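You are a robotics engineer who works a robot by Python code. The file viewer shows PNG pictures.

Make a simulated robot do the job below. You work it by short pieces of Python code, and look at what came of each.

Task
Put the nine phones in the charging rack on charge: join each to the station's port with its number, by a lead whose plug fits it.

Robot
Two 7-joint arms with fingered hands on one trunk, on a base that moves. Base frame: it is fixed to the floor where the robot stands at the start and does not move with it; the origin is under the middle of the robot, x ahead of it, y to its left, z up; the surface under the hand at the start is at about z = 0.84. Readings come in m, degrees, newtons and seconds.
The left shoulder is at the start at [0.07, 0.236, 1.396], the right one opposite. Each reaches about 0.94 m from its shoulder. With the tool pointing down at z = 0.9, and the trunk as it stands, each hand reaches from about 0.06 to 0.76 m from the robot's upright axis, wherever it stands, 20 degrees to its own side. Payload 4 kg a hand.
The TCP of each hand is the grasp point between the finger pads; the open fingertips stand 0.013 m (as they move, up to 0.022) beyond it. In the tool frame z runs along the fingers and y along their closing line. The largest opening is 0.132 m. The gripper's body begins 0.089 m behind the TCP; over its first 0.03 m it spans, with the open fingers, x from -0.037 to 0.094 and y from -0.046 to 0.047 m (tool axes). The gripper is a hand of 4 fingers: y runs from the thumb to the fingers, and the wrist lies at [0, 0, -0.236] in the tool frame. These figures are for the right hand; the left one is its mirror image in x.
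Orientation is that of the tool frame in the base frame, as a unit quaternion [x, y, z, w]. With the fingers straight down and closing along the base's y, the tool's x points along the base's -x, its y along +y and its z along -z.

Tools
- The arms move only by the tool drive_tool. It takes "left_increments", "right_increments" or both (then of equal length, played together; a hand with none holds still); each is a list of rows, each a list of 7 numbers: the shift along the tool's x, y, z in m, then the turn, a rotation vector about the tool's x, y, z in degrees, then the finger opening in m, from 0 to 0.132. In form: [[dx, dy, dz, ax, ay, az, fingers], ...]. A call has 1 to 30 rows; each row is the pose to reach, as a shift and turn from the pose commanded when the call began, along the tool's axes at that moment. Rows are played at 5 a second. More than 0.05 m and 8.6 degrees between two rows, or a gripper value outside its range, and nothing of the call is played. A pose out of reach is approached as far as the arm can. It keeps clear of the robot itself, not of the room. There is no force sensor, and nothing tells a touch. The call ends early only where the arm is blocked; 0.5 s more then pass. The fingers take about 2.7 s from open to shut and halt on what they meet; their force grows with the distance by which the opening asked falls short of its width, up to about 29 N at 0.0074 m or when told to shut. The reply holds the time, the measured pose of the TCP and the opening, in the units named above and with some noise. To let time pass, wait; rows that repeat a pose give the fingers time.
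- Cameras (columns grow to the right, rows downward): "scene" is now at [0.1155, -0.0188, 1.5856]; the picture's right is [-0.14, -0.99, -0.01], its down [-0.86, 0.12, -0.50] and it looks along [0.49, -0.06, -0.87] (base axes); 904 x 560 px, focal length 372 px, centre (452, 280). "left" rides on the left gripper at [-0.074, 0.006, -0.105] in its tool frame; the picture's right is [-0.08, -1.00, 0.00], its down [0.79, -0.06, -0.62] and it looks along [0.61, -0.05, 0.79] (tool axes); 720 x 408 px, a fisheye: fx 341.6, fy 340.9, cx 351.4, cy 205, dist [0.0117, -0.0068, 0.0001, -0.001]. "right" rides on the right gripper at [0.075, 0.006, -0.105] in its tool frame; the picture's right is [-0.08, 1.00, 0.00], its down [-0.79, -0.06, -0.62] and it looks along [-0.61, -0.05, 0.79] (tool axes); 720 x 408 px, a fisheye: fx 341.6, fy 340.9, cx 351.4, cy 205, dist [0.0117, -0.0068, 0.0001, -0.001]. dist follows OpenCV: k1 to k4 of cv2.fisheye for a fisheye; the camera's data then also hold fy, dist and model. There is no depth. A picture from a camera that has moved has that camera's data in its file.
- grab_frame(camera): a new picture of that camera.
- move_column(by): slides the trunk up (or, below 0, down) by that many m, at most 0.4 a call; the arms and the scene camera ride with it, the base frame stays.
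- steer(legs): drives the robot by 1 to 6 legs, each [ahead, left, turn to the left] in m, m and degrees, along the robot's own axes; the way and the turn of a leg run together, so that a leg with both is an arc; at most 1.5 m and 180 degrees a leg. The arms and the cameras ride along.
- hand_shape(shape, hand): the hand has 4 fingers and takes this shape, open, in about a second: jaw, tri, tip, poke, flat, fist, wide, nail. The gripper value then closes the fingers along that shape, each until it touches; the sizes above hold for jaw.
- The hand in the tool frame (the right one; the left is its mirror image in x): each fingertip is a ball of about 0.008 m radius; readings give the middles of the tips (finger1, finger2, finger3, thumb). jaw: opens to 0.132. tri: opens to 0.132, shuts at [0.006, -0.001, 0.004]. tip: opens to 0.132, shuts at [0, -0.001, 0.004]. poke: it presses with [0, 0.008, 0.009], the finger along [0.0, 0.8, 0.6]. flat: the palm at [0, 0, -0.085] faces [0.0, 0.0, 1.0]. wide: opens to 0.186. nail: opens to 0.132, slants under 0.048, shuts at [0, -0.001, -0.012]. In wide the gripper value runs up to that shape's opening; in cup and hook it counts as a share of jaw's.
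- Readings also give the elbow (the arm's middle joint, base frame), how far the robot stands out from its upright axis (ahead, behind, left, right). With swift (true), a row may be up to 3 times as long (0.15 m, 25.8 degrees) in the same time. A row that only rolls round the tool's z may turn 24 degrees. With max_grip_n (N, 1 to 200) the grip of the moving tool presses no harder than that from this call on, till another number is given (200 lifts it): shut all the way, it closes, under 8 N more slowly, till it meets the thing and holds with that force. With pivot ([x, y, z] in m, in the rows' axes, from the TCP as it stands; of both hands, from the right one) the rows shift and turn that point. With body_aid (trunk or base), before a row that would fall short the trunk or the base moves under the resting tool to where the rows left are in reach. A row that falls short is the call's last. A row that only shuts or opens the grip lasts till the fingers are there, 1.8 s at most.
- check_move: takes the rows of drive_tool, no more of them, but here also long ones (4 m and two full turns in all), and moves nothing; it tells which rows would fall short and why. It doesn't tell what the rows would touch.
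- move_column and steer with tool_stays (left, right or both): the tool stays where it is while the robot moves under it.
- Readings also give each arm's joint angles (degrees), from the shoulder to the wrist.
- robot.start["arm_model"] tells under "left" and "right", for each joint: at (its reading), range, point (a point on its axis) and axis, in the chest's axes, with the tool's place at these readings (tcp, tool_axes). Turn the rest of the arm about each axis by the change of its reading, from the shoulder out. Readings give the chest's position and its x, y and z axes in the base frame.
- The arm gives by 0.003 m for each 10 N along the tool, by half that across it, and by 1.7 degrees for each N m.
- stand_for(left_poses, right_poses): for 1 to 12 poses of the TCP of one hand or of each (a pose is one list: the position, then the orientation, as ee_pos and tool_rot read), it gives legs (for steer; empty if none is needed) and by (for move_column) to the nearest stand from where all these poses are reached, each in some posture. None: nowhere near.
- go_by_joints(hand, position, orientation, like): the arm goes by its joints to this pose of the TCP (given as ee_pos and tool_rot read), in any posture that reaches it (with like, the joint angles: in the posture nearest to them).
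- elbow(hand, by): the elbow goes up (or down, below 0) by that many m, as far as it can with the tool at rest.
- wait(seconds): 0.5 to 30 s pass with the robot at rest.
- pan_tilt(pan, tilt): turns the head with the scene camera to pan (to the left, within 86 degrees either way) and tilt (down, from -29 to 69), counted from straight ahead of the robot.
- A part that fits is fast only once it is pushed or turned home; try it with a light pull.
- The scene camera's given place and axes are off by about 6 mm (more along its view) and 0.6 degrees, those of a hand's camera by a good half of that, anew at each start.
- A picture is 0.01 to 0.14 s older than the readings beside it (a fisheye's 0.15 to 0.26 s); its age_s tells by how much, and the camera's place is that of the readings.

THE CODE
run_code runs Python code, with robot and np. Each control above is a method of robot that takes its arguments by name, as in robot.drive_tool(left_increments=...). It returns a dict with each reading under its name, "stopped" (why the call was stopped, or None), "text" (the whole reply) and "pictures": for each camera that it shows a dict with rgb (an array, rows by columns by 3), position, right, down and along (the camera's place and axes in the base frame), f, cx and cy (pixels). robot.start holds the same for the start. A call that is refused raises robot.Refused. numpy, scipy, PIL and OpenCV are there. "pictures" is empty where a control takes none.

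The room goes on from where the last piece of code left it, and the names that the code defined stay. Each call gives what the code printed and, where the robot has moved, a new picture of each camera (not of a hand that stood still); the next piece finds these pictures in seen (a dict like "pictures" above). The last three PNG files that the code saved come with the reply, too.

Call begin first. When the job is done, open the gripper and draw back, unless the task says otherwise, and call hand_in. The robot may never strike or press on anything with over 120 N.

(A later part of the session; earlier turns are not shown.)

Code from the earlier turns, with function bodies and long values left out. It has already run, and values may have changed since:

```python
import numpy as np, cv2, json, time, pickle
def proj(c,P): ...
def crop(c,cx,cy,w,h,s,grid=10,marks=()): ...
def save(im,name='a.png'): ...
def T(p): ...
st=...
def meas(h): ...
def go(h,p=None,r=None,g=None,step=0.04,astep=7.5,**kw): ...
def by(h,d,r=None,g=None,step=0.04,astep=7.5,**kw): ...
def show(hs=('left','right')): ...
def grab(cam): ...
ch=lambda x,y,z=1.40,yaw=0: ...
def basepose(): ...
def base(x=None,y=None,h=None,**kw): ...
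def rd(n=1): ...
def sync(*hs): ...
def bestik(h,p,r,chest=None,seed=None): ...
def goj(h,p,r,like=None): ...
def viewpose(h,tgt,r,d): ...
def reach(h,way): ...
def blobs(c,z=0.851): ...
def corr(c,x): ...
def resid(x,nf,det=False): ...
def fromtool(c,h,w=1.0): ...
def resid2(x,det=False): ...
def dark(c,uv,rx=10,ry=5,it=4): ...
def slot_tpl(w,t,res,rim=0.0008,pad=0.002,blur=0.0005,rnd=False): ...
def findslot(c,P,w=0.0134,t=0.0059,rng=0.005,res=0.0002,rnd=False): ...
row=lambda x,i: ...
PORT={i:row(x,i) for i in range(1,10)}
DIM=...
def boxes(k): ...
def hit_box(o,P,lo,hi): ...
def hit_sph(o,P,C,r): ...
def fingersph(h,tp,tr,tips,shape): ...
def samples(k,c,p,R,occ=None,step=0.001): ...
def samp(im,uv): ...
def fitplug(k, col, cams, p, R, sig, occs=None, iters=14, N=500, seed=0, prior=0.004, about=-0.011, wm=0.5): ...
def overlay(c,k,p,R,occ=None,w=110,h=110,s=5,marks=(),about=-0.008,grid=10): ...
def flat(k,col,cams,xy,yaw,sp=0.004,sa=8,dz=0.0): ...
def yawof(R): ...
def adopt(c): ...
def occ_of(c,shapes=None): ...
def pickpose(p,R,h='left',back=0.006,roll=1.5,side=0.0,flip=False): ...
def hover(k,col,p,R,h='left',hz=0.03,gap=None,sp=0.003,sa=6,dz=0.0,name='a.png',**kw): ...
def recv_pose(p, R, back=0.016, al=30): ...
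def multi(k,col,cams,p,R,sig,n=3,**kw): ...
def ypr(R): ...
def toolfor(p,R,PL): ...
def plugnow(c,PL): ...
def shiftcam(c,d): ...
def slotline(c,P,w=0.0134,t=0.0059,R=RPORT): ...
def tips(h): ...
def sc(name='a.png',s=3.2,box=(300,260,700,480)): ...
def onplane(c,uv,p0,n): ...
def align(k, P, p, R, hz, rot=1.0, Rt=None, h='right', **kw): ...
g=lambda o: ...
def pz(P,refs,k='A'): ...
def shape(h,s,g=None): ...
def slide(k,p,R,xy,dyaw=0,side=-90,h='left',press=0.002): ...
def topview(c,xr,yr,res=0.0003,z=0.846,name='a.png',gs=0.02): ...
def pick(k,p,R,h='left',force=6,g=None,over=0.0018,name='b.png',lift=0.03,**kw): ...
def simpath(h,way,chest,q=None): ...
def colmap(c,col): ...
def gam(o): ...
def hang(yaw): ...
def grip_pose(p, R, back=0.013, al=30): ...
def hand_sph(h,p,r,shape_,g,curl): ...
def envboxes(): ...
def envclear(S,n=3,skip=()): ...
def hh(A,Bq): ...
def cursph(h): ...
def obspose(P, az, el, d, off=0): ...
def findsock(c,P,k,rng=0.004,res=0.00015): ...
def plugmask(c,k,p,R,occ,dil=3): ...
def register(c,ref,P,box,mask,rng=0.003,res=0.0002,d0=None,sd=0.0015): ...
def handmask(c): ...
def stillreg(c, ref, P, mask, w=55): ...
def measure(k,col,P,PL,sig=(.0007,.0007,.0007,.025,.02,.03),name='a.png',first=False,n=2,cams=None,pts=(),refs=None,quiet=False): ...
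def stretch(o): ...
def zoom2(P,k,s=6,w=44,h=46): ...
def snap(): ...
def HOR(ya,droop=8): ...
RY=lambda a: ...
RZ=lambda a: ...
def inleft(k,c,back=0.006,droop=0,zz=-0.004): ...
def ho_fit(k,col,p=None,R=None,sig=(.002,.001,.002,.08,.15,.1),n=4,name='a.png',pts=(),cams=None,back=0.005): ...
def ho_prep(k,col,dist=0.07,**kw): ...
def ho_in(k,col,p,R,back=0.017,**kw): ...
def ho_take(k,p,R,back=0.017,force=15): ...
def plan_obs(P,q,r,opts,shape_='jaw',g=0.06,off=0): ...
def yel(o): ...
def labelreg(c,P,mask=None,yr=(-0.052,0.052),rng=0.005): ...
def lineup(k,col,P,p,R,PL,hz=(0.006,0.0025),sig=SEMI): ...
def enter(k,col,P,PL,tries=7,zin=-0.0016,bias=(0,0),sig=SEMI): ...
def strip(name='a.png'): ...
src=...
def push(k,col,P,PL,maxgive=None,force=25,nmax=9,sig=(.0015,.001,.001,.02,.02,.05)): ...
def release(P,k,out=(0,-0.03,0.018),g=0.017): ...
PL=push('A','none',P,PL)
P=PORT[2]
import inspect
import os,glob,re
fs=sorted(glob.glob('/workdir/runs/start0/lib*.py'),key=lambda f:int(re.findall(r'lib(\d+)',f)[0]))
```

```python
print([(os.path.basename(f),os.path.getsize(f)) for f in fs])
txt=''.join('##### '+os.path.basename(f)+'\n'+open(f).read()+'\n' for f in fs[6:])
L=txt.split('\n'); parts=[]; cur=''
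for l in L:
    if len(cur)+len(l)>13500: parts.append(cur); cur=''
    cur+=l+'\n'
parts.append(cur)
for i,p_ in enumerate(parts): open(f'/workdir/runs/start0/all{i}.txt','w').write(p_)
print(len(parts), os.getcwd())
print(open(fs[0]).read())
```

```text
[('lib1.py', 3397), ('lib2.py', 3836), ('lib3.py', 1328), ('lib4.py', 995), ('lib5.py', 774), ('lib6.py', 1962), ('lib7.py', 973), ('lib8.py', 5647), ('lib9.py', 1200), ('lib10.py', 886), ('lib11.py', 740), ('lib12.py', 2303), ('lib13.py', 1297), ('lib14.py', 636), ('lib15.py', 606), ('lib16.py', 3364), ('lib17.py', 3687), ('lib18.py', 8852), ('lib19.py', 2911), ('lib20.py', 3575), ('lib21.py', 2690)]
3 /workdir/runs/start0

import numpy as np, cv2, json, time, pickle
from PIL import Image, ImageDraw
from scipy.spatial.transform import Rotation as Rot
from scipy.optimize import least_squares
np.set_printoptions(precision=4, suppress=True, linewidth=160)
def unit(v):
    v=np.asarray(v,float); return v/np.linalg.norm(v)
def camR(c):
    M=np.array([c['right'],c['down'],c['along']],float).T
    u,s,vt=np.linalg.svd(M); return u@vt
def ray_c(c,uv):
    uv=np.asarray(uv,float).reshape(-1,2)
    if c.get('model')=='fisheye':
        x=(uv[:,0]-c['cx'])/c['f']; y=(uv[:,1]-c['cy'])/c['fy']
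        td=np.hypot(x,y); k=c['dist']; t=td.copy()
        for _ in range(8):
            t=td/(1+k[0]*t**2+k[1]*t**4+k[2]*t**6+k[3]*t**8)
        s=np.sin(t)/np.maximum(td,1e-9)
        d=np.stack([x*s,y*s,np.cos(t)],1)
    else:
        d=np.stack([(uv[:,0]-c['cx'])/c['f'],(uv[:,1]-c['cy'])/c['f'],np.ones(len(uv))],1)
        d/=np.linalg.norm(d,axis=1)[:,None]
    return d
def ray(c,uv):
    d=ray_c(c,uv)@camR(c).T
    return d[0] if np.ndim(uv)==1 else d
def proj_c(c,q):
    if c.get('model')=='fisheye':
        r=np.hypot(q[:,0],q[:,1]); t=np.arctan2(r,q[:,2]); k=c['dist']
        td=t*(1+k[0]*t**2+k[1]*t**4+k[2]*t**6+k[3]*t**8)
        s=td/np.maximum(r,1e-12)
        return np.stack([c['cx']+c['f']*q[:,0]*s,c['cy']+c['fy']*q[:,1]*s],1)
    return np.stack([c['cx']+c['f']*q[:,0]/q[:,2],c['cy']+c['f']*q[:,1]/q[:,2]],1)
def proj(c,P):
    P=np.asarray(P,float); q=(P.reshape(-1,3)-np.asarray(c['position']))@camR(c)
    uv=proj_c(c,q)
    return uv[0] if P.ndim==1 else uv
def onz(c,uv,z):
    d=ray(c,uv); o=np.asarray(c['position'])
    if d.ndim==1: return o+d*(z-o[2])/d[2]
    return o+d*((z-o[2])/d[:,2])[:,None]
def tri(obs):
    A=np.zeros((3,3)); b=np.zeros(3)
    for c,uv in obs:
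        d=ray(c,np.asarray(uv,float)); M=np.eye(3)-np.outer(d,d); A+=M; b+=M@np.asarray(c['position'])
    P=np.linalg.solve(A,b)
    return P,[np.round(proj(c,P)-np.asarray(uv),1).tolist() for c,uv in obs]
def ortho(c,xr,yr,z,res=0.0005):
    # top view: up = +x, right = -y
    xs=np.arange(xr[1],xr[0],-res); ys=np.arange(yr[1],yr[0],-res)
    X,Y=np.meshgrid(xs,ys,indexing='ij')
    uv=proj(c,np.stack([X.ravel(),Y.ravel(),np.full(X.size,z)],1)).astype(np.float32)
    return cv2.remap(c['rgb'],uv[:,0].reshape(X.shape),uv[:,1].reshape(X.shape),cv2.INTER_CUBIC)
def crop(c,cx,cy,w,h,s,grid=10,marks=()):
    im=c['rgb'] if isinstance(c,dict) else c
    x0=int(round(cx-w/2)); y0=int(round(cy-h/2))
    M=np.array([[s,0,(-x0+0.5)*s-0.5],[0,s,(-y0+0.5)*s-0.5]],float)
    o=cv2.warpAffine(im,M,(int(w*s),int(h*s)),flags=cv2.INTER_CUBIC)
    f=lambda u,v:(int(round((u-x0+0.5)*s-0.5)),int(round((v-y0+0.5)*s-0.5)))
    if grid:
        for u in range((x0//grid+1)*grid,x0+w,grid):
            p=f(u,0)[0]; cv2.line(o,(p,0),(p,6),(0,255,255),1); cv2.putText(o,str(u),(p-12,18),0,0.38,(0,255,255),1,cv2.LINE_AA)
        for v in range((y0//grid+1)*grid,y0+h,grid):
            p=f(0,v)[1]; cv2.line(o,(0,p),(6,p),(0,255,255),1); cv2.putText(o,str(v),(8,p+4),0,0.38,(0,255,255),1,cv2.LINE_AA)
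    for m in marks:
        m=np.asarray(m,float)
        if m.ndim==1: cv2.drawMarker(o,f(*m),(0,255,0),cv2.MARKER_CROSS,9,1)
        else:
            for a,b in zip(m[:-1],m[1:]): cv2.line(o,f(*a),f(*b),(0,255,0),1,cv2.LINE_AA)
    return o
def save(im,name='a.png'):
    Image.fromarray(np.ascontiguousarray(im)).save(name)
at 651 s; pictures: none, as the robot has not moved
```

View /workdir/runs/start0/all0.txt

```text
     1	##### lib7.py
     2	
     3	def slot_tpl(w,t,res,rim=0.0008,pad=0.002,blur=0.0005,rnd=False):
     4	    hx=int((t/2+rim+pad)/res); hy=int((w/2+rim+pad)/res); xx,yy=np.mgrid[-hx:hx+1,-hy:hy+1]*res
     5	    d=np.hypot(xx,yy)-w/2 if rnd else np.maximum(abs(xx)-t/2,abs(yy)-w/2)
     6	    im=np.where(d<0,0.0,np.where(d<rim,1.0,0.25)).astype(np.float32)
     7	    return cv2.GaussianBlur(im,(0,0),blur/res)
     8	def findslot(c,P,w=0.0134,t=0.0059,rng=0.005,res=0.0002,rnd=False):
     9	    tp=slot_tpl(w,t,res,rnd=rnd); hx,hy=tp.shape[0]//2*res+rng,tp.shape[1]//2*res+rng
    10	    o=ortho(c,(P[0]-hx,P[0]+hx),(P[1]-hy,P[1]+hy),P[2],res).astype(np.float32).mean(2)
    11	    s=cv2.matchTemplate(o,tp,cv2.TM_CCOEFF_NORMED); i,j=np.unravel_index(s.argmax(),s.shape); di=dj=0
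    12	    if 0<i<s.shape[0]-1 and 0<j<s.shape[1]-1:
    13	        di=0.5*(s[i-1,j]-s[i+1,j])/(s[i-1,j]-2*s[i,j]+s[i+1,j]); dj=0.5*(s[i,j-1]-s[i,j+1])/(s[i,j-1]-2*s[i,j]+s[i,j+1])
    14	    return np.array([P[0]+hx-(i+di+tp.shape[0]//2)*res,P[1]+hy-(j+dj+tp.shape[1]//2)*res,P[2]]),float(s[i,j])
    15	
    16	##### lib8.py
    17	
    18	from scipy.ndimage import map_coordinates
    19	DIM={'A':dict(L=0.022,W=0.016,H=0.008,l=0.010,w=0.012,h=0.0045),
    20	     'C':dict(L=0.022,W=0.012,H=0.007,l=0.0065,w=0.0083,h=0.0025),
    21	     'M':dict(L=0.022,W=0.012,H=0.007,l=0.006,w=0.0069,h=0.002),
    22	     'P':dict(L=0.022,W=0.012,H=0.007,l=0.009,w=0.002,h=0.002)}
    23	# plug frame: origin at the middle of the body's front face, x to the tip, y width, z thickness
    24	def boxes(k):
    25	    d=DIM[k] if isinstance(k,str) else k
    26	    return [(np.array([-d['L'],-d['W']/2,-d['H']/2]),np.array([0,d['W']/2,d['H']/2])),(np.array([0,-d['w']/2,-d['h']/2]),np.array([d['l'],d['w']/2,d['h']/2])),(np.array([-d['L']-0.008,-0.0024,-0.0024]),np.array([-d['L'],0.0024,0.0024]))]
    27	def hit_box(o,P,lo,hi):
    28	    d=P-o; d=np.where(abs(d)<1e-12,1e-12,d); t0=(lo-o)/d; t1=(hi-o)/d
    29	    tn=np.minimum(t0,t1).max(1); tf=np.maximum(t0,t1).min(1); return (tn<tf)&(tn<0.997)&(tf>0)
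    30	def hit_sph(o,P,C,r):
    31	    d=P-o; L=np.linalg.norm(d,axis=1); u=d/L[:,None]; t=np.minimum((C-o)@u.T,L[None])
    32	    return (np.linalg.norm(o+t[...,None]*u[None]-C[:,None],axis=2)<r[:,None]).any(0)
    33	def fingersph(h,tp,tr,tips,shape):
    34	    ang=np.radians(45 if shape=='tip' else 70); C=[]; r=[]
    35	    for i,sg,rad in ((1,1,0.0085),(3,-1,0.0098)):
    36	        for s in np.arange(0,0.03,0.004):
    37	            C.append(tips[i]+s*np.array([0,sg*np.sin(ang),-np.cos(ang)])); r.append(rad+(0.002 if s>0.015 else 0))
    38	    return tp+tr.apply(np.array(C)),np.array(r)
    39	def samples(k,c,p,R,occ=None,step=0.001):
    40	    o=R.inv().apply(np.asarray(c['position'])-p); bx=boxes(k); E=[]; F=[]
    41	    for bi,(lo,hi) in enumerate(bx[:2]):
    42	        for ax in range(3):
    43	            a1,a2=[i for i in range(3) if i!=ax]
    44	            for s1 in (0,1):
    45	                for s2 in (0,1):
    46	                    v1=(o[a1]>hi[a1]) if s1 else (o[a1]<lo[a1]); v2=(o[a2]>hi[a2]) if s2 else (o[a2]<lo[a2])
    47	                    if not(v1 or v2): continue
    48	                    if bi==1 and ax!=0 and s1==0: continue
    49	                    n=max(1,int((hi[ax]-lo[ax])/step)-1)
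    50	                    for t in (np.arange(n)+1)/(n+1):
    51	                        q=np.zeros(3); q[ax]=lo[ax]+t*(hi[ax]-lo[ax]); q[a1]=(lo,hi)[s1][a1]; q[a2]=(lo,hi)[s2][a2]
    52	                        E.append(np.r_[q,np.eye(3)[ax],bi,v1!=v2])
    53	    E=np.array(E); keep=np.ones(len(E),bool)
    54	    for bi,(lo,hi) in enumerate(bx): keep&=~(hit_box(o,E[:,:3],lo,hi)&(E[:,6]!=bi))
    55	    if occ is not None: keep&=~hit_sph(np.asarray(c['position']),p+R.apply(E[:,:3]),*occ)
    56	    return E[keep]
    57	def colmap(c,col):
    58	    im=c['rgb'].astype(np.float32); R,G,Bl=im[...,0],im[...,1],im[...,2]
    59	    if col=='red': return np.clip(((R-np.maximum(G,Bl))/(R+15)-0.15)/0.3,0,1)
    60	    if col=='blue': return np.clip(((Bl-R)/(Bl+15)-0.1)/0.3,0,1)
    61	    return np.clip((im.min(2)-c.get('wlo',110))/c.get('wsp',90),0,1)
    62	def samp(im,uv):
    63	    sh=uv.shape[:-1]; u=uv.reshape(-1,2).astype(np.float32); n=len(u); m=-(-n//1000)*1000
    64	    u=np.vstack([u,np.zeros((m-n,2),np.float32)]).reshape(-1,1000,2)
    65	    o=cv2.remap(im,u[...,0],u[...,1],cv2.INTER_LINEAR); return o.reshape(m,-1)[:n].reshape(*sh,-1)
    66	def fitplug(k,col,cams,p,R,sig,occs=None,iters=14,N=500,seed=0,prior=0.004,about=-0.011,wm=0.5):
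    67	    # sig: 6 sigmas in the plug frame (m, rad)
    68	    rng=np.random.default_rng(seed); sig=np.asarray(sig,float); mu=np.zeros(6); Cv=np.eye(6); c0=np.array([about,0,0])
    69	    occs=occs or [None]*len(cams); cm=[colmap(c,col) for c in cams]; ims=[np.sqrt(c['rgb'].astype(np.float32)/255) for c in cams]
    70	    def pose(x):
    71	        d=Rot.from_rotvec(x[3:]*sig[3:]); return p+R.apply(c0+x[:3]*sig[:3]-d.apply(c0)),R*d
    72	    for it in range(iters):
    73	        bl=max(0.5,3.0*0.72**it); X=rng.multivariate_normal(mu,Cv,N); X[0]=mu; pm,Rm=pose(mu); S=np.zeros(N)
    74	        Ms=R.as_matrix()@Rot.from_rotvec(X[:,3:]*sig[3:]).as_matrix(); Ps=p+R.apply(c0+X[:,:3]*sig[:3])-Ms@c0
    75	        for c,m,im,oc in zip(cams,cm,ims,occs):
    76	            E=samples(k,c,pm,Rm,oc)
    77	            if len(E)==0: continue
    78	            u0=proj(c,pm+Rm.apply(E[:,:3])); t=proj(c,pm+Rm.apply(E[:,:3]+0.0005*E[:,3:6]))-u0; ln=np.linalg.norm(t,axis=1); t/=ln[:,None]+1e-9
    79	            nr=np.c_[-t[:,1],t[:,0]]; nr*=np.sign(((u0-proj(c,pm+Rm.apply([-0.011,0,0])))*nr).sum(1))[:,None]
    80	            wl=np.minimum(ln/np.percentile(ln,90),1)
    81	            uv=proj(c,(np.einsum('nij,mj->nmi',Ms,E[:,:3])+Ps[:,None]).reshape(-1,3)).reshape(N,-1,2); d=max(0.8,bl)*nr
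    82	            mb=cv2.GaussianBlur(m,(0,0),bl); ib=cv2.GaussianBlur(im,(0,0),bl)
    83	            g=np.tanh(np.linalg.norm(samp(ib,uv+d)-samp(ib,uv-d),axis=2)/0.3); gm=(samp(mb,uv-d)-samp(mb,uv+d))[...,0]
    84	            body=E[:,6]==0; sil=E[:,7]>0
    85	            S+=(g*wl*np.where(body,np.where(sil,0.6,0.2),np.where(sil,wm,0.1))+gm*wl*(body&sil)).sum(1)/40
    86	        S-=prior*(X**2).sum(1); idx=np.argsort(-S)[:N//12]; Y=X[idx]; mu=Y.mean(0); Cv=0.3*Cv+0.7*np.cov(Y.T)*1.5+1e-6*np.eye(6)
    87	    pm,Rm=pose(mu); return pm,Rm,float(S[idx].mean())
    88	def overlay(c,k,p,R,occ=None,w=110,h=110,s=5,marks=(),about=-0.008,grid=10):
    89	    uv=proj(c,p+R.apply([about,0,0])); o=crop(c,uv[0],uv[1],w,h,s,grid,marks); x0=int(round(uv[0]-w/2)); y0=int(round(uv[1]-h/2))
    90	    E=samples(k,c,p,R,occ,0.0012)
    91	    for u in proj(c,p+R.apply(E[:,:3])): cv2.circle(o,(int(round((u[0]-x0+0.5)*s-0.5)),int(round((u[1]-y0+0.5)*s-0.5))),1,(0,255,0),-1)
    92	    return o
    93	ZT=0.840
    94	def flat(k,col,cams,xy,yaw,sp=0.004,sa=8,dz=0.0):
    95	    R=Rot.from_euler('z',yaw,degrees=True); p=np.array([xy[0],xy[1],ZT+DIM[k]['H']/2+dz])+R.apply([0.011,0,0])
    96	    best=max((fitplug(k,col,cams,p,R,[sp,sp,1e-6,1e-6,1e-6,np.radians(sa)],seed=s,N=300) for s in range(2)),key=lambda t:t[2])
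    97	    return best
    98	def yawof(R): a=R.apply([1,0,0]); return np.degrees(np.arctan2(a[1],a[0]))
    99	
   100	##### lib9.py
   101	
   102	PIN=np.array([0,-0.001,0.0045])
   103	def adopt(c): st.cmd[c['name']]=(B(c['tp']),RT*c['tr'])
   104	def occ_of(c,shapes=None):
   105	    Cs=[];rs=[]
   106	    for h in ('left','right'):
   107	        tp,tr=(c['tp'],c['tr']) if c['name']==h else c['tool'][h]
   108	        C,r=fingersph(h,tp,tr,c['tips'][h],st.r[h+'_shape']); Cs.append(C); rs.append(r)
   109	    return np.vstack(Cs),np.concatenate(rs)
   110	def pickpose(p,R,h='left',back=0.006,roll=1.5,side=0.0,flip=False):
   111	    yw=yawof(R)+(180 if (h=='right')!=flip else 0); r=ori(yw,0,roll); q=p+R.apply([-back,side,0]); q[2]=0
   112	    q=q-T(r.apply([0,-0.001,0]))*[1,1,0]; return q,r
   113	def hover(k,col,p,R,h='left',hz=0.03,gap=None,sp=0.003,sa=6,dz=0.0,name='a.png',**kw):
   114	    q,r=pickpose(p,R,h,**kw); gap=gap or DIM[k]['W']+0.009
   115	    sync(h); go(h,q+[0,0,ZT+hz],r,gap); c=look(h); oc=occ_of(c)
   116	    p0=np.array(p); p0[2]=ZT+DIM[k]['H']/2+dz
   117	    p,R,sc=max((fitplug(k,col,[c],p0,Rot.from_euler('z',yawof(R),degrees=True),[sp,sp,1e-6,1e-6,1e-6,np.radians(sa)],[oc],seed=s,N=300) for s in range(2)),key=lambda t:t[2])
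   118	    print('plug',p,round(yawof(R),1),'score',round(sc,2),'moved',np.round((p-p0)*1000,1)); st.c=c
   119	    if name: save(overlay(c,k,p,R,oc,w=200,h=130,s=4,grid=20),name)
   120	    return p,R
   121	
   122	##### lib10.py
   123	
   124	def recv_pose(p,R,back=0.016,al=30):
   125	    # right hand: thumb on the plug's upper face, plug axis al degrees off the tool z
   126	    a=R.apply([1,0,0]); n=R.apply([0,0,1]); n=n if n[2]>0 else -n
   127	    y=-n; s=np.cross(y,a); z=np.cos(np.radians(al))*a-np.sin(np.radians(al))*s; x=np.cross(y,z)
   128	    r=Rot.from_matrix(np.c_[x,y,z]); return p-back*a-r.apply(PIN),RT*r
   129	def inleft(k,c,back=0.006,droop=0):
   130	    Rl=Rot.from_matrix(np.array([[-1,0,0],[0,1,0],[0,0,-1.]]).T)*Rot.from_euler('y',-droop,degrees=True)
   131	    yc=(c['tips']['left'][1][1]+c['tips']['left'][3][1])/2+0.001
   132	    return c['tp']+c['tr'].apply(np.array([0,yc,-0.0065])+Rl.apply([back,0,0])),c['tr']*Rl
   133	def multi(k,col,cams,p,R,sig,n=3,**kw):
   134	    oc=[occ_of(c) for c in cams]
   135	    return max((fitplug(k,col,cams,p,R,sig,oc,seed=s,**kw) for s in range(n)),key=lambda t:t[2])
   136	def ypr(R): return np.round(R.as_euler('ZYX',degrees=True),1)
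   137	
   138	##### lib11.py
   139	
   140	RPORT=Rot.from_euler('z',-1.2,degrees=True)*Rot.from_euler('y',90,degrees=True)
   141	def toolfor(p,R,PL):
   142	    r=R*PL[1].inv(); return np.asarray(p)-r.apply(PL[0]),RT*r
   143	def plugnow(c,PL): return c['tp']+c['tr'].apply(PL[0]),c['tr']*PL[1]
   144	def shiftcam(c,d): c=dict(c); c['position']=c['position']+d; c['tp']=c['tp']+d; return c
   145	def slotline(c,P,w=0.0134,t=0.0059,R=RPORT):
   146	    return proj(c,P+R.apply(np.array([[0,-w/2,-t/2],[0,w/2,-t/2],[0,w/2,t/2],[0,-w/2,t/2],[0,-w/2,-t/2]])))
   147	def tips(h): return (st.r[h+'_finger_gap'],np.round(np.array(st.r[h+'_fingertips'])*1000).astype(int).tolist())
   148	def sc(name='a.png',s=3.2,box=(300,260,700,480)):
   149	    c=grab('scene'); x0,y0,x1,y1=box; save(crop(c,(x0+x1)/2,(y0+y1)/2,x1-x0,y1-y0,s,0),name); return c
   150	
   151	##### lib12.py
   152	
   153	def onplane(c,uv,p0,n):
   154	    d=ray(c,uv); o=np.asarray(c['position']); return o+d*((p0-o)@n)/(d@n)
   155	SLOT={'A':(0.0134,0.0059),'C':(0.0097,0.0039),'M':(0.0083,0.0034),'P':(0.0034,0.0034)}
   156	def measure(k,col,P,PL,sig=(.001,.001,.001,.04,.03,.05),name='a.png',refs=None,use=('left','right'),wlo=None,n=2,cams=None,pts=()):
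   157	    if cams is None: rd(); cams=[grab(h) for h in ('left','right')]
   158	    w,t=SLOT[k]; D=[]
   159	    for c in cams:
   160	        ds=[]
   161	        for Pq in (refs or [P]):
   162	            Q,s=(findslot(c,Pq,w,t,rng=0.004) if k=='A' else findsock(c,Pq,k))
   163	            if s>0.65: ds.append(Pq-Q)
   164	        st.D[c['name']]=np.median(ds,0) if ds else st.D.get(c['name']); D.append(st.D[c['name']]); print(c['name'],len(ds),None if not ds else np.round(D[-1]*1000,1),end='; ')
   165	    # camera shifts: a common part and a part each
   166	    def f(x):
   167	        o=[x[:3]/0.0015,x[3:]/0.0006]
   168	        for i,c in enumerate(cams):
   169	            if D[i] is not None:
   170	                u=unit(P-c['position']); e=x[:3]+x[3+3*i:6+3*i]-D[i]; o.append((e-u*(u@e))/0.00005)
   171	        return np.concatenate(o)
   172	    x=least_squares(f,np.zeros(9),x_scale=1e-3).x
   173	    out=[shiftcam(c,x[:3]+x[3+3*i:6+3*i]) for i,c in enumerate(cams)]; print('common',np.round(x[:3]*1000,1))
   174	    for c in out:
   175	        if wlo: c['wlo']=wlo
   176	    cl,cr=out; p,R=plugnow(cr,PL)
   177	    p,R,s=multi(k,col,[c for c in out if c['name'] in use],p,R,sig,n=n,about=-0.008,pts=pts)
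   178	    tip=p+R.apply([DIM[k]['l'],0,0]); e=(R*RPORT.inv()).as_rotvec(degrees=True)
   179	    PL2=(cr['tr'].inv().apply(p-cr['tp']),cr['tr'].inv()*R)
   180	    print('score %.2f'%s,'tip-port mm',np.round((tip-P)*1000,2),'rot err',np.round(e,1),'PL',np.round(PL2[0]*1000,1),np.round((PL2[1]*PL[1].inv()).as_rotvec(degrees=True),1))
   181	    if name: save(np.hstack([overlay(c,k,p,R,occ_of(c),w=ww,h=ww,s=540/ww,marks=[slotline(c,P,w,t)],about=0.0) for c,ww in ((cl,90),(cr,135))]),name)
   182	    st.cl,st.cr=cl,cr
   183	    return p,R,PL2
   184	def align(k,P,p,R,hz,rot=1.0,Rt=None,h='right',**kw):
   185	    # move the plug, now at (p,R), so that its tip stands hz over P
   186	    Rt=RPORT if Rt is None else Rt
   187	    dR=Rot.from_rotvec((Rt*R.inv()).as_rotvec()*rot); tip=p+R.apply([DIM[k]['l'],0,0]); tp=(st.cr if h=='right' else st.cl)['tp']
   188	    new=P+[0,0,hz]+dR.apply(tp-tip)
   189	    return by(h,new-tp,RT*dR*RT.inv()*st.cmd[h][1],step=0.01,**kw)
   190	
   191	##### lib13.py
   192	
   193	def shape(h,s,g=None):
   194	    if st.r[h+'_shape']!=s: upd(robot.hand_shape(shape=s,hand=h)); st.g[h]=0.132
   195	    if g is not None: go(h,g=g)
   196	def slide(k,p,R,xy,dyaw=0,side=-90,h='left',press=0.002):
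   197	    c0=p+R.apply([-0.011,0,0]); yw=yawof(R)+side; top=ZT+DIM[k]['H']+0.0125
   198	    while yw<-60: yw+=360
   199	    sync(h); by(h,[0,0,max(0,0.93-T(meas(h)[0])[2])]); shape(h,'tip'); 
   200	    go(h,[c0[0],c0[1],0.92],ori(yw,0),0.003); sync(h); go(h,[c0[0],c0[1],top+0.008],ori(yw,0)); adopt(look(h))
   201	    go(h,[c0[0],c0[1],top-press],ori(yw,0),step=0.003); print('press',np.round(T(meas(h)[0]-st.cmd[h][0])*1000,1))
   202	    go(h,[xy[0],xy[1],top-press],ori(yw+dyaw,0),step=0.008,astep=5); by(h,[0,0,0.05],step=0.02)
   203	    Rn=Rot.from_euler('z',dyaw,degrees=True)*R
   204	    return np.array([xy[0],xy[1],p[2]])+Rn.apply([0.011,0,0]),Rn
   205	def topview(c,xr,yr,res=0.0003,z=0.846,name='a.png',gs=0.02):
   206	    o=ortho(c,xr,yr,z,res).copy()
   207	    for x in np.arange(np.ceil(xr[0]/gs)*gs,xr[1],gs): i=int((xr[1]-x)/res); cv2.line(o,(0,i),(8,i),(0,255,255)); cv2.putText(o,'%.2f'%x,(10,i+4),0,0.4,(0,255,255),1,cv2.LINE_AA)
   208	    for y in np.arange(np.ceil(yr[0]/gs)*gs,yr[1],gs): j=int((yr[1]-y)/res); cv2.line(o,(j,0),(j,8),(0,255,255)); cv2.putText(o,'%.2f'%y,(j-16,20),0,0.4,(0,255,255),1,cv2.LINE_AA)
   209	    if name: save(o,name)
   210	    return o
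   211	
   212	##### lib14.py
   213	
   214	def pick(k,p,R,h='left',force=6,g=None,over=0.0018,name='b.png',lift=0.03,**kw):
   215	    adopt(st.c); q,r=pickpose(p,R,h,**kw); g=(0.004 if k=='A' else 0.002) if g is None else g
   216	    go(h,q+[0,0,0.849],r,step=0.01); c=look(h); adopt(c)
   217	
```

View /workdir/runs/start0/all1.txt

```text
     1	    go(h,q+[0,0,0.840-over],r,step=0.004); rd(); print('down',np.round(T(meas(h)[0]-st.cmd[h][0])*1000,1),T(meas(h)[0]),tips(h))
     2	    c0=grab(h)
     3	    go(h,g=g,max_grip_n=force); rd(); print('shut',tips(h)); c1=grab(h)
     4	    by(h,[0,0,lift],step=0.008); c2=look(h); print('lifted',tips(h))
     5	    if name: save(np.hstack([crop(c,352,205,130,110,3,0) for c in (c0,c1,c2)]),name)
     6	    return st.r[h+'_finger_gap']
     7	
     8	##### lib15.py
     9	
    10	_cm=colmap if 'none' not in colmap.__code__.co_consts else _cm
    11	def colmap(c,col):
    12	    return np.zeros(c['rgb'].shape[:2],np.float32) if col=='none' else _cm(c,col)
    13	def gam(o): return (np.sqrt(o/255.)*255).astype(np.uint8)
    14	def hang(yaw): return Rot.from_euler('z',yaw,degrees=True)*Rot.from_euler('y',90,degrees=True)
    15	
    16	def grip_pose(p,R,back=0.013,al=30):
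    17	    # right hand: thumb on the plug's +z face
    18	    a=R.apply([1,0,0]); y=-R.apply([0,0,1]); s=np.cross(y,a); z=np.cos(np.radians(al))*a-np.sin(np.radians(al))*s; x=np.cross(y,z)
    19	    r=Rot.from_matrix(np.c_[x,y,z]); return p-back*a-r.apply(PIN),RT*r,s
    20	
    21	##### lib16.py
    22	
    23	def hand_sph(h,p,r,shape_,g,curl):
    24	    r=RT.inv()*r; S=[]
    25	    def chain(pts,rad):
    26	        for a,b in zip(pts[:-1],pts[1:]):
    27	            for t in np.linspace(0,1,5): S.append([*(np.array(a)*(1-t)+np.array(b)*t),rad])
    28	    y=g/2+0.008; nail=shape_=='nail' and g<0.05; z=-0.012 if nail else 0.005
    29	    for x in (-0.023,0,0.023):
    30	        if x==0 or shape_=='jaw':
    31	            chain([(x,y,z),(x,y+(0.023 if nail else 0.016),-0.02 if nail else -0.014),(x,min(y+0.036,0.03+y*0.9+0.01),-0.046),(x,0.028,-0.095)],0.009)
    32	        else:
    33	            for cu in ([0,1] if curl is None else [curl]):
    34	                chain([(x,0.079,0.003),(x,0.072,-0.02),(x,0.057,-0.05),(x,0.028,-0.095)] if cu else [(x,0.102,-0.012),(x,0.066,-0.055),(x,0.028,-0.095)],0.009)
    35	    chain([(0,-y-0.002,z),(0,-y-(0.023 if nail else 0.018),-0.02 if nail else -0.015),(0,-min(y+0.039,0.062+0.2*y),-0.046),(0,-0.028,-0.095)],0.0105)
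    36	    S+=[[0,0,-0.125,0.047],[0,0,-0.18,0.04],[0,0,-0.236,0.048],[0,0,-0.30,0.055],[0.082,0.006,-0.112,0.019],[0.06,0,-0.14,0.012],[-0.045,0,-0.105,0.018]]
    37	    S=np.array(S)
    38	    if h=='left': S[:,0]*=-1
    39	    return np.asarray(p)+r.apply(S[:,:3]),S[:,3]
    40	PW={2:0.074,1:0.070,5:0.048,3:0.076,7:0.068,4:0.046,9:0.074,6:0.076,8:0.046}
    41	def envboxes():
    42	    E={'table':([0.32,-2,0.7],[0.9,1.02,ZT]),'wall':([0.885,-2,0],[1.2,2,2]),'side':([-1,1.02,0],[1,1.2,2]),'station':([0.640,-0.277,0.8],[0.712,0.056,0.888]),'rack':([0.735,-0.46,0.8],[0.80,0.245,0.905]),'poster':([0.65,-0.95,0.8],[0.88,-0.485,1.12]),'cases':([0.51,0.265,0.8],[0.80,0.44,0.875]),'dummy':([0.33,0.44,0.8],[0.76,1.0,0.865])}
    43	    for n,P in PH.items():
    44	        E['ph%d'%n]=([P[0]-0.007,P[1]-PW[n]/2,0.85],[P[0]+0.007,P[1]+PW[n]/2,P[2]])
    45	        if n in st.ph: E['plug_ph%d'%n]=(P+[-0.004,-0.006,0],P+[0.004,0.006,0.035])
    46	    for n in st.port: E['plug%d'%n]=(PORT[n]+[-0.004,-0.008,0],PORT[n]+[0.004,0.008,0.035])
    47	    return E
    48	def envclear(S,n=3,skip=()):
    49	    C,r=S; o=[]
    50	    for k,(lo,hi) in envboxes().items():
    51	        if k in skip: continue
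    52	        lo=np.array(lo); hi=np.array(hi); d=np.maximum(lo-C,C-hi); o.append((round(1000*(np.linalg.norm(np.maximum(d,0),axis=1)+np.minimum(d.max(1),0)-r).min()),k))
    53	    return sorted(o)[:n]
    54	def hh(A,Bq): return round(1000*(np.linalg.norm(A[0][:,None]-Bq[0][None],axis=2)-A[1][:,None]-Bq[1][None]).min())
    55	def cursph(h):
    56	    p,r=meas(h); return hand_sph(h,T(p),r,st.r[h+'_shape'],st.r[h+'_finger_gap'],st.r[h+'_fingertips'][0][1]<0.09)
    57	def obspose(P,az,el,d,off=0):
    58	    # left camera at azimuth az, elevation el, distance d; target off degrees below the picture's middle
    59	    r=ori(az,el+off-52); cp=np.asarray(P)+d*np.array([np.cos(np.radians(el))*np.cos(np.radians(az)),np.cos(np.radians(el))*np.sin(np.radians(az)),np.sin(np.radians(el))])
    60	    return camgo_pose('left',cp,r),r
    61	def findsock(c,P,k,rng=0.004,res=0.00015):
    62	    w,t=SLOT[k]; rnd=k=='P'
    63	    hx=int((t/2+0.0022)/res); hy=int((w/2+0.003)/res); xx,yy=np.mgrid[-hx:hx+1,-hy:hy+1]*res
    64	    d=np.hypot(xx,yy)-w/2 if rnd else np.maximum(abs(xx)-t/2,abs(yy)-w/2)
    65	    tp=cv2.GaussianBlur((d>0).astype(np.float32),(0,0),0.0005/res); ex,ey=hx*res+rng,hy*res+rng
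    66	    o=ortho(c,(P[0]-ex,P[0]+ex),(P[1]-ey,P[1]+ey),P[2],res).astype(np.float32).max(2)
    67	    s=cv2.matchTemplate(o,tp,cv2.TM_CCOEFF_NORMED); i,j=np.unravel_index(s.argmax(),s.shape)
    68	    return np.array([P[0]+ex-(i+hx)*res,P[1]+ey-(j+hy)*res,P[2]]),float(s[i,j])
    69	
    70	##### lib17.py
    71	def fingersph(h,tp,tr,tips,shape):
    72	    ang=np.radians(45 if shape=='tip' else 70); C=[]; r=[]
    73	    for i,sg,rad in ((1,1,0.0085),(3,-1,0.0098)):
    74	        for s in np.arange(0,0.03,0.004):
    75	            C.append(tips[i]+s*np.array([0,sg*np.sin(ang),-np.cos(ang)])); r.append(rad+(0.002 if s>0.015 else 0))
    76	        C.append(tips[i]+np.array([0,sg*0.0025,0.006 if shape=='tip' else 0.004])); r.append(0.0062)
    77	    return tp+tr.apply(np.array(C)),np.array(r)
    78	def samples(k,c,p,R,occ=None,step=0.001):
    79	    o=R.inv().apply(np.asarray(c['position'])-p); bx=boxes(k); E=[]; F=[]
    80	    for bi,(lo,hi) in enumerate(bx[:2]):
    81	        for ax in range(3):
    82	            a1,a2=[i for i in range(3) if i!=ax]
    83	            for s1 in (0,1):
    84	                for s2 in (0,1):
    85	                    v1=(o[a1]>hi[a1]) if s1 else (o[a1]<lo[a1]); v2=(o[a2]>hi[a2]) if s2 else (o[a2]<lo[a2])
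    86	                    if not(v1 or v2): continue
    87	                    if bi==1 and ax!=0 and s1==0: continue
    88	                    n=max(1,int((hi[ax]-lo[ax])/step)-1)
    89	                    for t in (np.arange(n)+1)/(n+1):
    90	                        q=np.zeros(3); q[ax]=lo[ax]+t*(hi[ax]-lo[ax]); q[a1]=(lo,hi)[s1][a1]; q[a2]=(lo,hi)[s2][a2]
    91	                        E.append(np.r_[q,np.eye(3)[ax],bi,v1!=v2])
    92	    L=-bx[0][0][0]; sd=unit(np.cross([1,0,0],o-[-L-0.004,0,0]))
    93	    for t in np.arange(0.001,0.008,0.001):
    94	        for sg in (-1,1): E.append(np.r_[np.array([-L-t,0,0])+sg*sd*(0.0029-0.0007*t/0.008),1,0,0,2,1])
    95	    E=np.array(E); keep=np.ones(len(E),bool)
    96	    for bi,(lo,hi) in enumerate(bx): keep&=~(hit_box(o,E[:,:3],lo,hi)&(E[:,6]!=bi))
    97	    if occ is not None: keep&=~hit_sph(np.asarray(c['position']),p+R.apply(E[:,:3]),*occ)
    98	    return E[keep]
    99	def fitplug(k,col,cams,p,R,sig,occs=None,iters=14,N=500,seed=0,prior=0.004,about=-0.011,wm=0.7,pts=()):
   100	    # sig: 6 sigmas in the plug frame (m, rad)
   101	    rng=np.random.default_rng(seed); sig=np.asarray(sig,float); mu=np.zeros(6); Cv=np.eye(6); c0=np.array([about,0,0])
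   102	    occs=occs or [None]*len(cams); cm=[colmap(c,col) for c in cams]; ims=[np.sqrt(c['rgb'].astype(np.float32)/255) for c in cams]
   103	    def pose(x):
   104	        d=Rot.from_rotvec(x[3:]*sig[3:]); return p+R.apply(c0+x[:3]*sig[:3]-d.apply(c0)),R*d
   105	    for it in range(iters):
   106	        bl=max(0.5,3.0*0.72**it); X=rng.multivariate_normal(mu,Cv,N); X[0]=mu; pm,Rm=pose(mu); S=np.zeros(N)
   107	        Ms=R.as_matrix()@Rot.from_rotvec(X[:,3:]*sig[3:]).as_matrix(); Ps=p+R.apply(c0+X[:,:3]*sig[:3])-Ms@c0
   108	        for c,m,im,oc in zip(cams,cm,ims,occs):
   109	            E=samples(k,c,pm,Rm,oc)
   110	            if len(E)==0: continue
   111	            u0=proj(c,pm+Rm.apply(E[:,:3])); t=proj(c,pm+Rm.apply(E[:,:3]+0.0005*E[:,3:6]))-u0; ln=np.linalg.norm(t,axis=1); t/=ln[:,None]+1e-9
   112	            nr=np.c_[-t[:,1],t[:,0]]; nr*=np.sign(((u0-proj(c,pm+Rm.apply([-0.011,0,0])))*nr).sum(1))[:,None]
   113	            wl=np.minimum(ln/np.percentile(ln,90),1)
   114	            uv=proj(c,(np.einsum('nij,mj->nmi',Ms,E[:,:3])+Ps[:,None]).reshape(-1,3)).reshape(N,-1,2); d=max(0.8,bl)*nr
   115	            mb=cv2.GaussianBlur(m,(0,0),bl); ib=cv2.GaussianBlur(im,(0,0),bl)
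   116	            g=np.tanh(np.linalg.norm(samp(ib,uv+d)-samp(ib,uv-d),axis=2)/(0.15 if col=='none' else 0.25)); gm=(samp(mb,uv-d)-samp(mb,uv+d))[...,0]
   117	            body=E[:,6]==0; sil=E[:,7]>0
   118	            S+=(g*wl*np.where(body,np.where(sil,0.6,0.2),np.where(sil,wm,0.8*wm))+gm*wl*(body&sil)).sum(1)/40
   119	        for ci,mp,uvp in pts:
   120	            S-=0.25*((proj(cams[ci],Ms@np.asarray(mp,float)+Ps)-np.asarray(uvp))**2).sum(1)
   121	        S-=prior*(X**2).sum(1); idx=np.argsort(-S)[:N//12]; Y=X[idx]; mu=Y.mean(0); Cv=0.3*Cv+0.7*np.cov(Y.T)*1.5+1e-6*np.eye(6)
   122	    pm,Rm=pose(mu); return pm,Rm,float(S[idx].mean())
   123	
   124	##### lib18.py
   125	
   126	def plugmask(c,k,p,R,occ,dil=3):
   127	    m=np.zeros(c['rgb'].shape[:2],np.uint8)
   128	    for lo,hi in boxes(k):
   129	        C=np.array([[x,y,z] for x in (lo[0],hi[0]) for y in (lo[1],hi[1]) for z in (lo[2],hi[2])])
   130	        cv2.fillConvexPoly(m,cv2.convexHull(np.round(proj(c,p+R.apply(C))).astype(np.int32)),255)
   131	    for C,r in zip(*occ):
   132	        u=proj(c,C); cv2.circle(m,(int(u[0]),int(u[1])),int(r/np.linalg.norm(C-c['position'])*341),255,-1)
   133	    return cv2.dilate(m,np.ones((2*dil+1,2*dil+1),np.uint8))
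   134	def register(c,ref,P,box,mask,rng=0.003,res=0.0002):
   135	    x0,x1,y0,y1=box; xr=(P[0]+x0,P[0]+x1); yr=(P[1]+y0,P[1]+y1)
   136	    t=ortho(c,xr,yr,P[2],res).astype(np.float32); m=ortho(dict(c,rgb=mask),xr,yr,P[2],res)<100
   137	    if m.mean()<0.15: return None,0
   138	    big=ortho(ref,(xr[0]-rng,xr[1]+rng),(yr[0]-rng,yr[1]+rng),P[2],res).astype(np.float32)
   139	    hp=lambda o:np.sqrt(o+4)
   140	    s=cv2.matchTemplate(hp(big),hp(t),cv2.TM_CCOEFF_NORMED,mask=np.repeat(m[...,None],3,2).astype(np.float32)); s=np.nan_to_num(s,posinf=0,neginf=0)
   141	    i,j=np.unravel_index(s.argmax(),s.shape); di=dj=0
   142	    if 0<i<s.shape[0]-1 and 0<j<s.shape[1]-1:
   143	        di=0.5*(s[i-1,j]-s[i+1,j])/(s[i-1,j]-2*s[i,j]+s[i+1,j]); dj=0.5*(s[i,j-1]-s[i,j+1])/(s[i,j-1]-2*s[i,j]+s[i,j+1])
   144	    return np.array([rng-(i+di)*res,rng-(j+dj)*res,0]),float(s[i,j])
   145	def measure(k,col,P,PL,sig=(.0007,.0007,.0007,.025,.02,.03),name='a.png',first=False,n=2,cams=None,pts=(),box=None,refs=None,quiet=False):
   146	    if cams is None: rd(); cams=[grab(h,2 if h=='left' else 1) for h in ('left','right')]
   147	    w,t=SLOT[k]; D=[]; info=''
   148	    if first: st.D={}; st.ref={}
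   149	    for c in cams:
   150	        h=c['name']
   151	        if first:
   152	            o=[(Pq,)+(findslot(c,Pq,w,t,rng=0.005) if k=='A' else findsock(c,Pq,k,rng=0.005)) for Pq in (refs or [P])]
   153	            ds=[Pq-Q for Pq,Q,s in o if s>0.62]; s=max(x[2] for x in o); d=np.median(ds,0) if ds else np.zeros(3); st.ref[h]=shiftcam(c,d)
   154	        else:
   155	            p0,R0_=plugnow(shiftcam(cams[1],st.X['right']),PL); c0=shiftcam(c,st.D[h]); cx=shiftcam(c,st.X[h])
   156	            bx=box or ((-0.042,0.007,-0.047,0.014) if k=='A' else (-0.0052,0.0052,-0.010,0.010))
   157	            d,s=register(c0,st.ref[h],P,bx,plugmask(cx,k,p0,R0_,occ_of(cx)))
   158	            d=st.D[h]+d if s>0.75 else st.D[h]
   159	        st.D[h]=d; D.append(d); info+='%s %.2f %s '%(h[0],s,np.round(d[:2]*1000,1))
   160	    def f(x):
   161	        o=[x[:3]/0.0015,x[3:]/0.0006]
   162	        for i,c in enumerate(cams):
   163	            u=unit(P-c['position']); e=x[:3]+x[3+3*i:6+3*i]-D[i]; o.append((e-u*(u@e))/0.00005)
   164	        return np.concatenate(o)
   165	    x=least_squares(f,np.zeros(9),x_scale=1e-3).x
   166	    st.X={c['name']:x[:3]+x[3+3*i:6+3*i] for i,c in enumerate(cams)}
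   167	    out=[shiftcam(c,st.X[c['name']]) for c in cams]; cl,cr=out; p,R=plugnow(cr,PL)
   168	    p,R,s=multi(k,col,out,p,R,sig,n=n,about=-0.008,pts=pts)
   169	    tip=p+R.apply([DIM[k]['l'],0,0]); e=(R*st.Rt.inv()).as_rotvec(degrees=True)
   170	    PL2=(cr['tr'].inv().apply(p-cr['tp']),cr['tr'].inv()*R); st.tip=tip-P; st.e=e; st.sc=s
   171	    st.pin=cr['tp']+cr['tr'].apply(PIN)-P; st.dz=T(meas('right')[0]-st.cmd['right'][0])
   172	    if not quiet: print(info,'| sc %.2f'%s,'tip',np.round(st.tip*1000,1),'rot',np.round(e,1),'pinch/plug',np.round(PL2[1].inv().apply(PIN-PL2[0])*1000,1),'give',np.round(st.dz*1000,1))
   173	    st.ov=np.hstack([overlay(c,k,p,R,occ_of(c),w=ww,h=int(ww*1.0),s=480/ww,marks=[slotline(c,P,w,t,st.Rt)],about=0.0) for c,ww in ((cl,80),(cr,120))])
   174	    if name: save(gam(st.ov),name)
   175	    st.cl,st.cr=cl,cr; st.cams=cams
   176	    return p,R,PL2
   177	
   178	def register(c,ref,P,box,mask,rng=0.003,res=0.0002,d0=None,sd=0.0015):
   179	    x0,x1,y0,y1=box; xr=(P[0]+x0-0.002,P[0]+x1+0.002); yr=(P[1]+y0-0.002,P[1]+y1+0.002); e=int(round(0.002/res))
   180	    def hp(o,m):
   181	        g=np.sqrt(o.astype(np.float32).max(2)+4); G=lambda a,s:cv2.GaussianBlur(a,(0,0),s/res)
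   182	        return G(g*m,0.0002)/(G(m,0.0002)+1e-3)-G(g*m,0.0013)/(G(m,0.0013)+1e-3)
   183	    m=(ortho(dict(c,rgb=mask),xr,yr,P[2],res)<100).astype(np.float32); t=hp(ortho(c,xr,yr,P[2],res),m)[e:-e,e:-e]; m=m[e:-e,e:-e]
   184	    if m.mean()<0.15: return None,0
   185	    b=ortho(ref,(xr[0]-rng,xr[1]+rng),(yr[0]-rng,yr[1]+rng),P[2],res); big=hp(b,np.ones(b.shape[:2],np.float32))[e:-e,e:-e]
   186	    s=np.nan_to_num(cv2.matchTemplate(big,t,cv2.TM_CCOEFF_NORMED,mask=m),posinf=0,neginf=0)
   187	    I,J=np.mgrid[:s.shape[0],:s.shape[1]]; s2=s-0.03*((rng-I*res)**2+(rng-J*res)**2)/sd**2
   188	    i,j=np.unravel_index(s2.argmax(),s.shape); di=dj=0
   189	    if 0<i<s.shape[0]-1 and 0<j<s.shape[1]-1:
   190	        di=0.5*(s2[i-1,j]-s2[i+1,j])/(s2[i-1,j]-2*s2[i,j]+s2[i+1,j]); dj=0.5*(s2[i,j-1]-s2[i,j+1])/(s2[i,j-1]-2*s2[i,j]+s2[i,j+1])
   191	    return np.array([rng-(i+di)*res,rng-(j+dj)*res,0]),float(s[i,j])
   192	def handmask(c):
   193	    m=np.zeros(c['rgb'].shape[:2],np.uint8)
   194	    for h in ('left','right'):
   195	        C,r=cursph(h); U=proj(c,C)
   196	        for u,cc,rr in zip(U,C,r):
   197	            d=np.linalg.norm(cc-c['position'])
   198	            if d>0.04 and np.abs(u).max()<2000: cv2.circle(m,(int(u[0]),int(u[1])),int((rr+0.004)/d*341),255,-1)
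   199	    return m
   200	def stillreg(c,ref,P,mask,w=55):
   201	    # the camera has stood still since ref: shift of the picture round P, in px
   202	    u=np.round(proj(ref,P)).astype(int); x0,x1,y0,y1=max(u[0]-w,5),min(u[0]+w,714),max(u[1]-w,5),min(u[1]+w//3,402)
   203	    def hp(im):
   204	        g=np.sqrt(im.astype(np.float32)+4); return cv2.GaussianBlur(g,(0,0),0.7)-cv2.GaussianBlur(g,(0,0),3)
   205	
```

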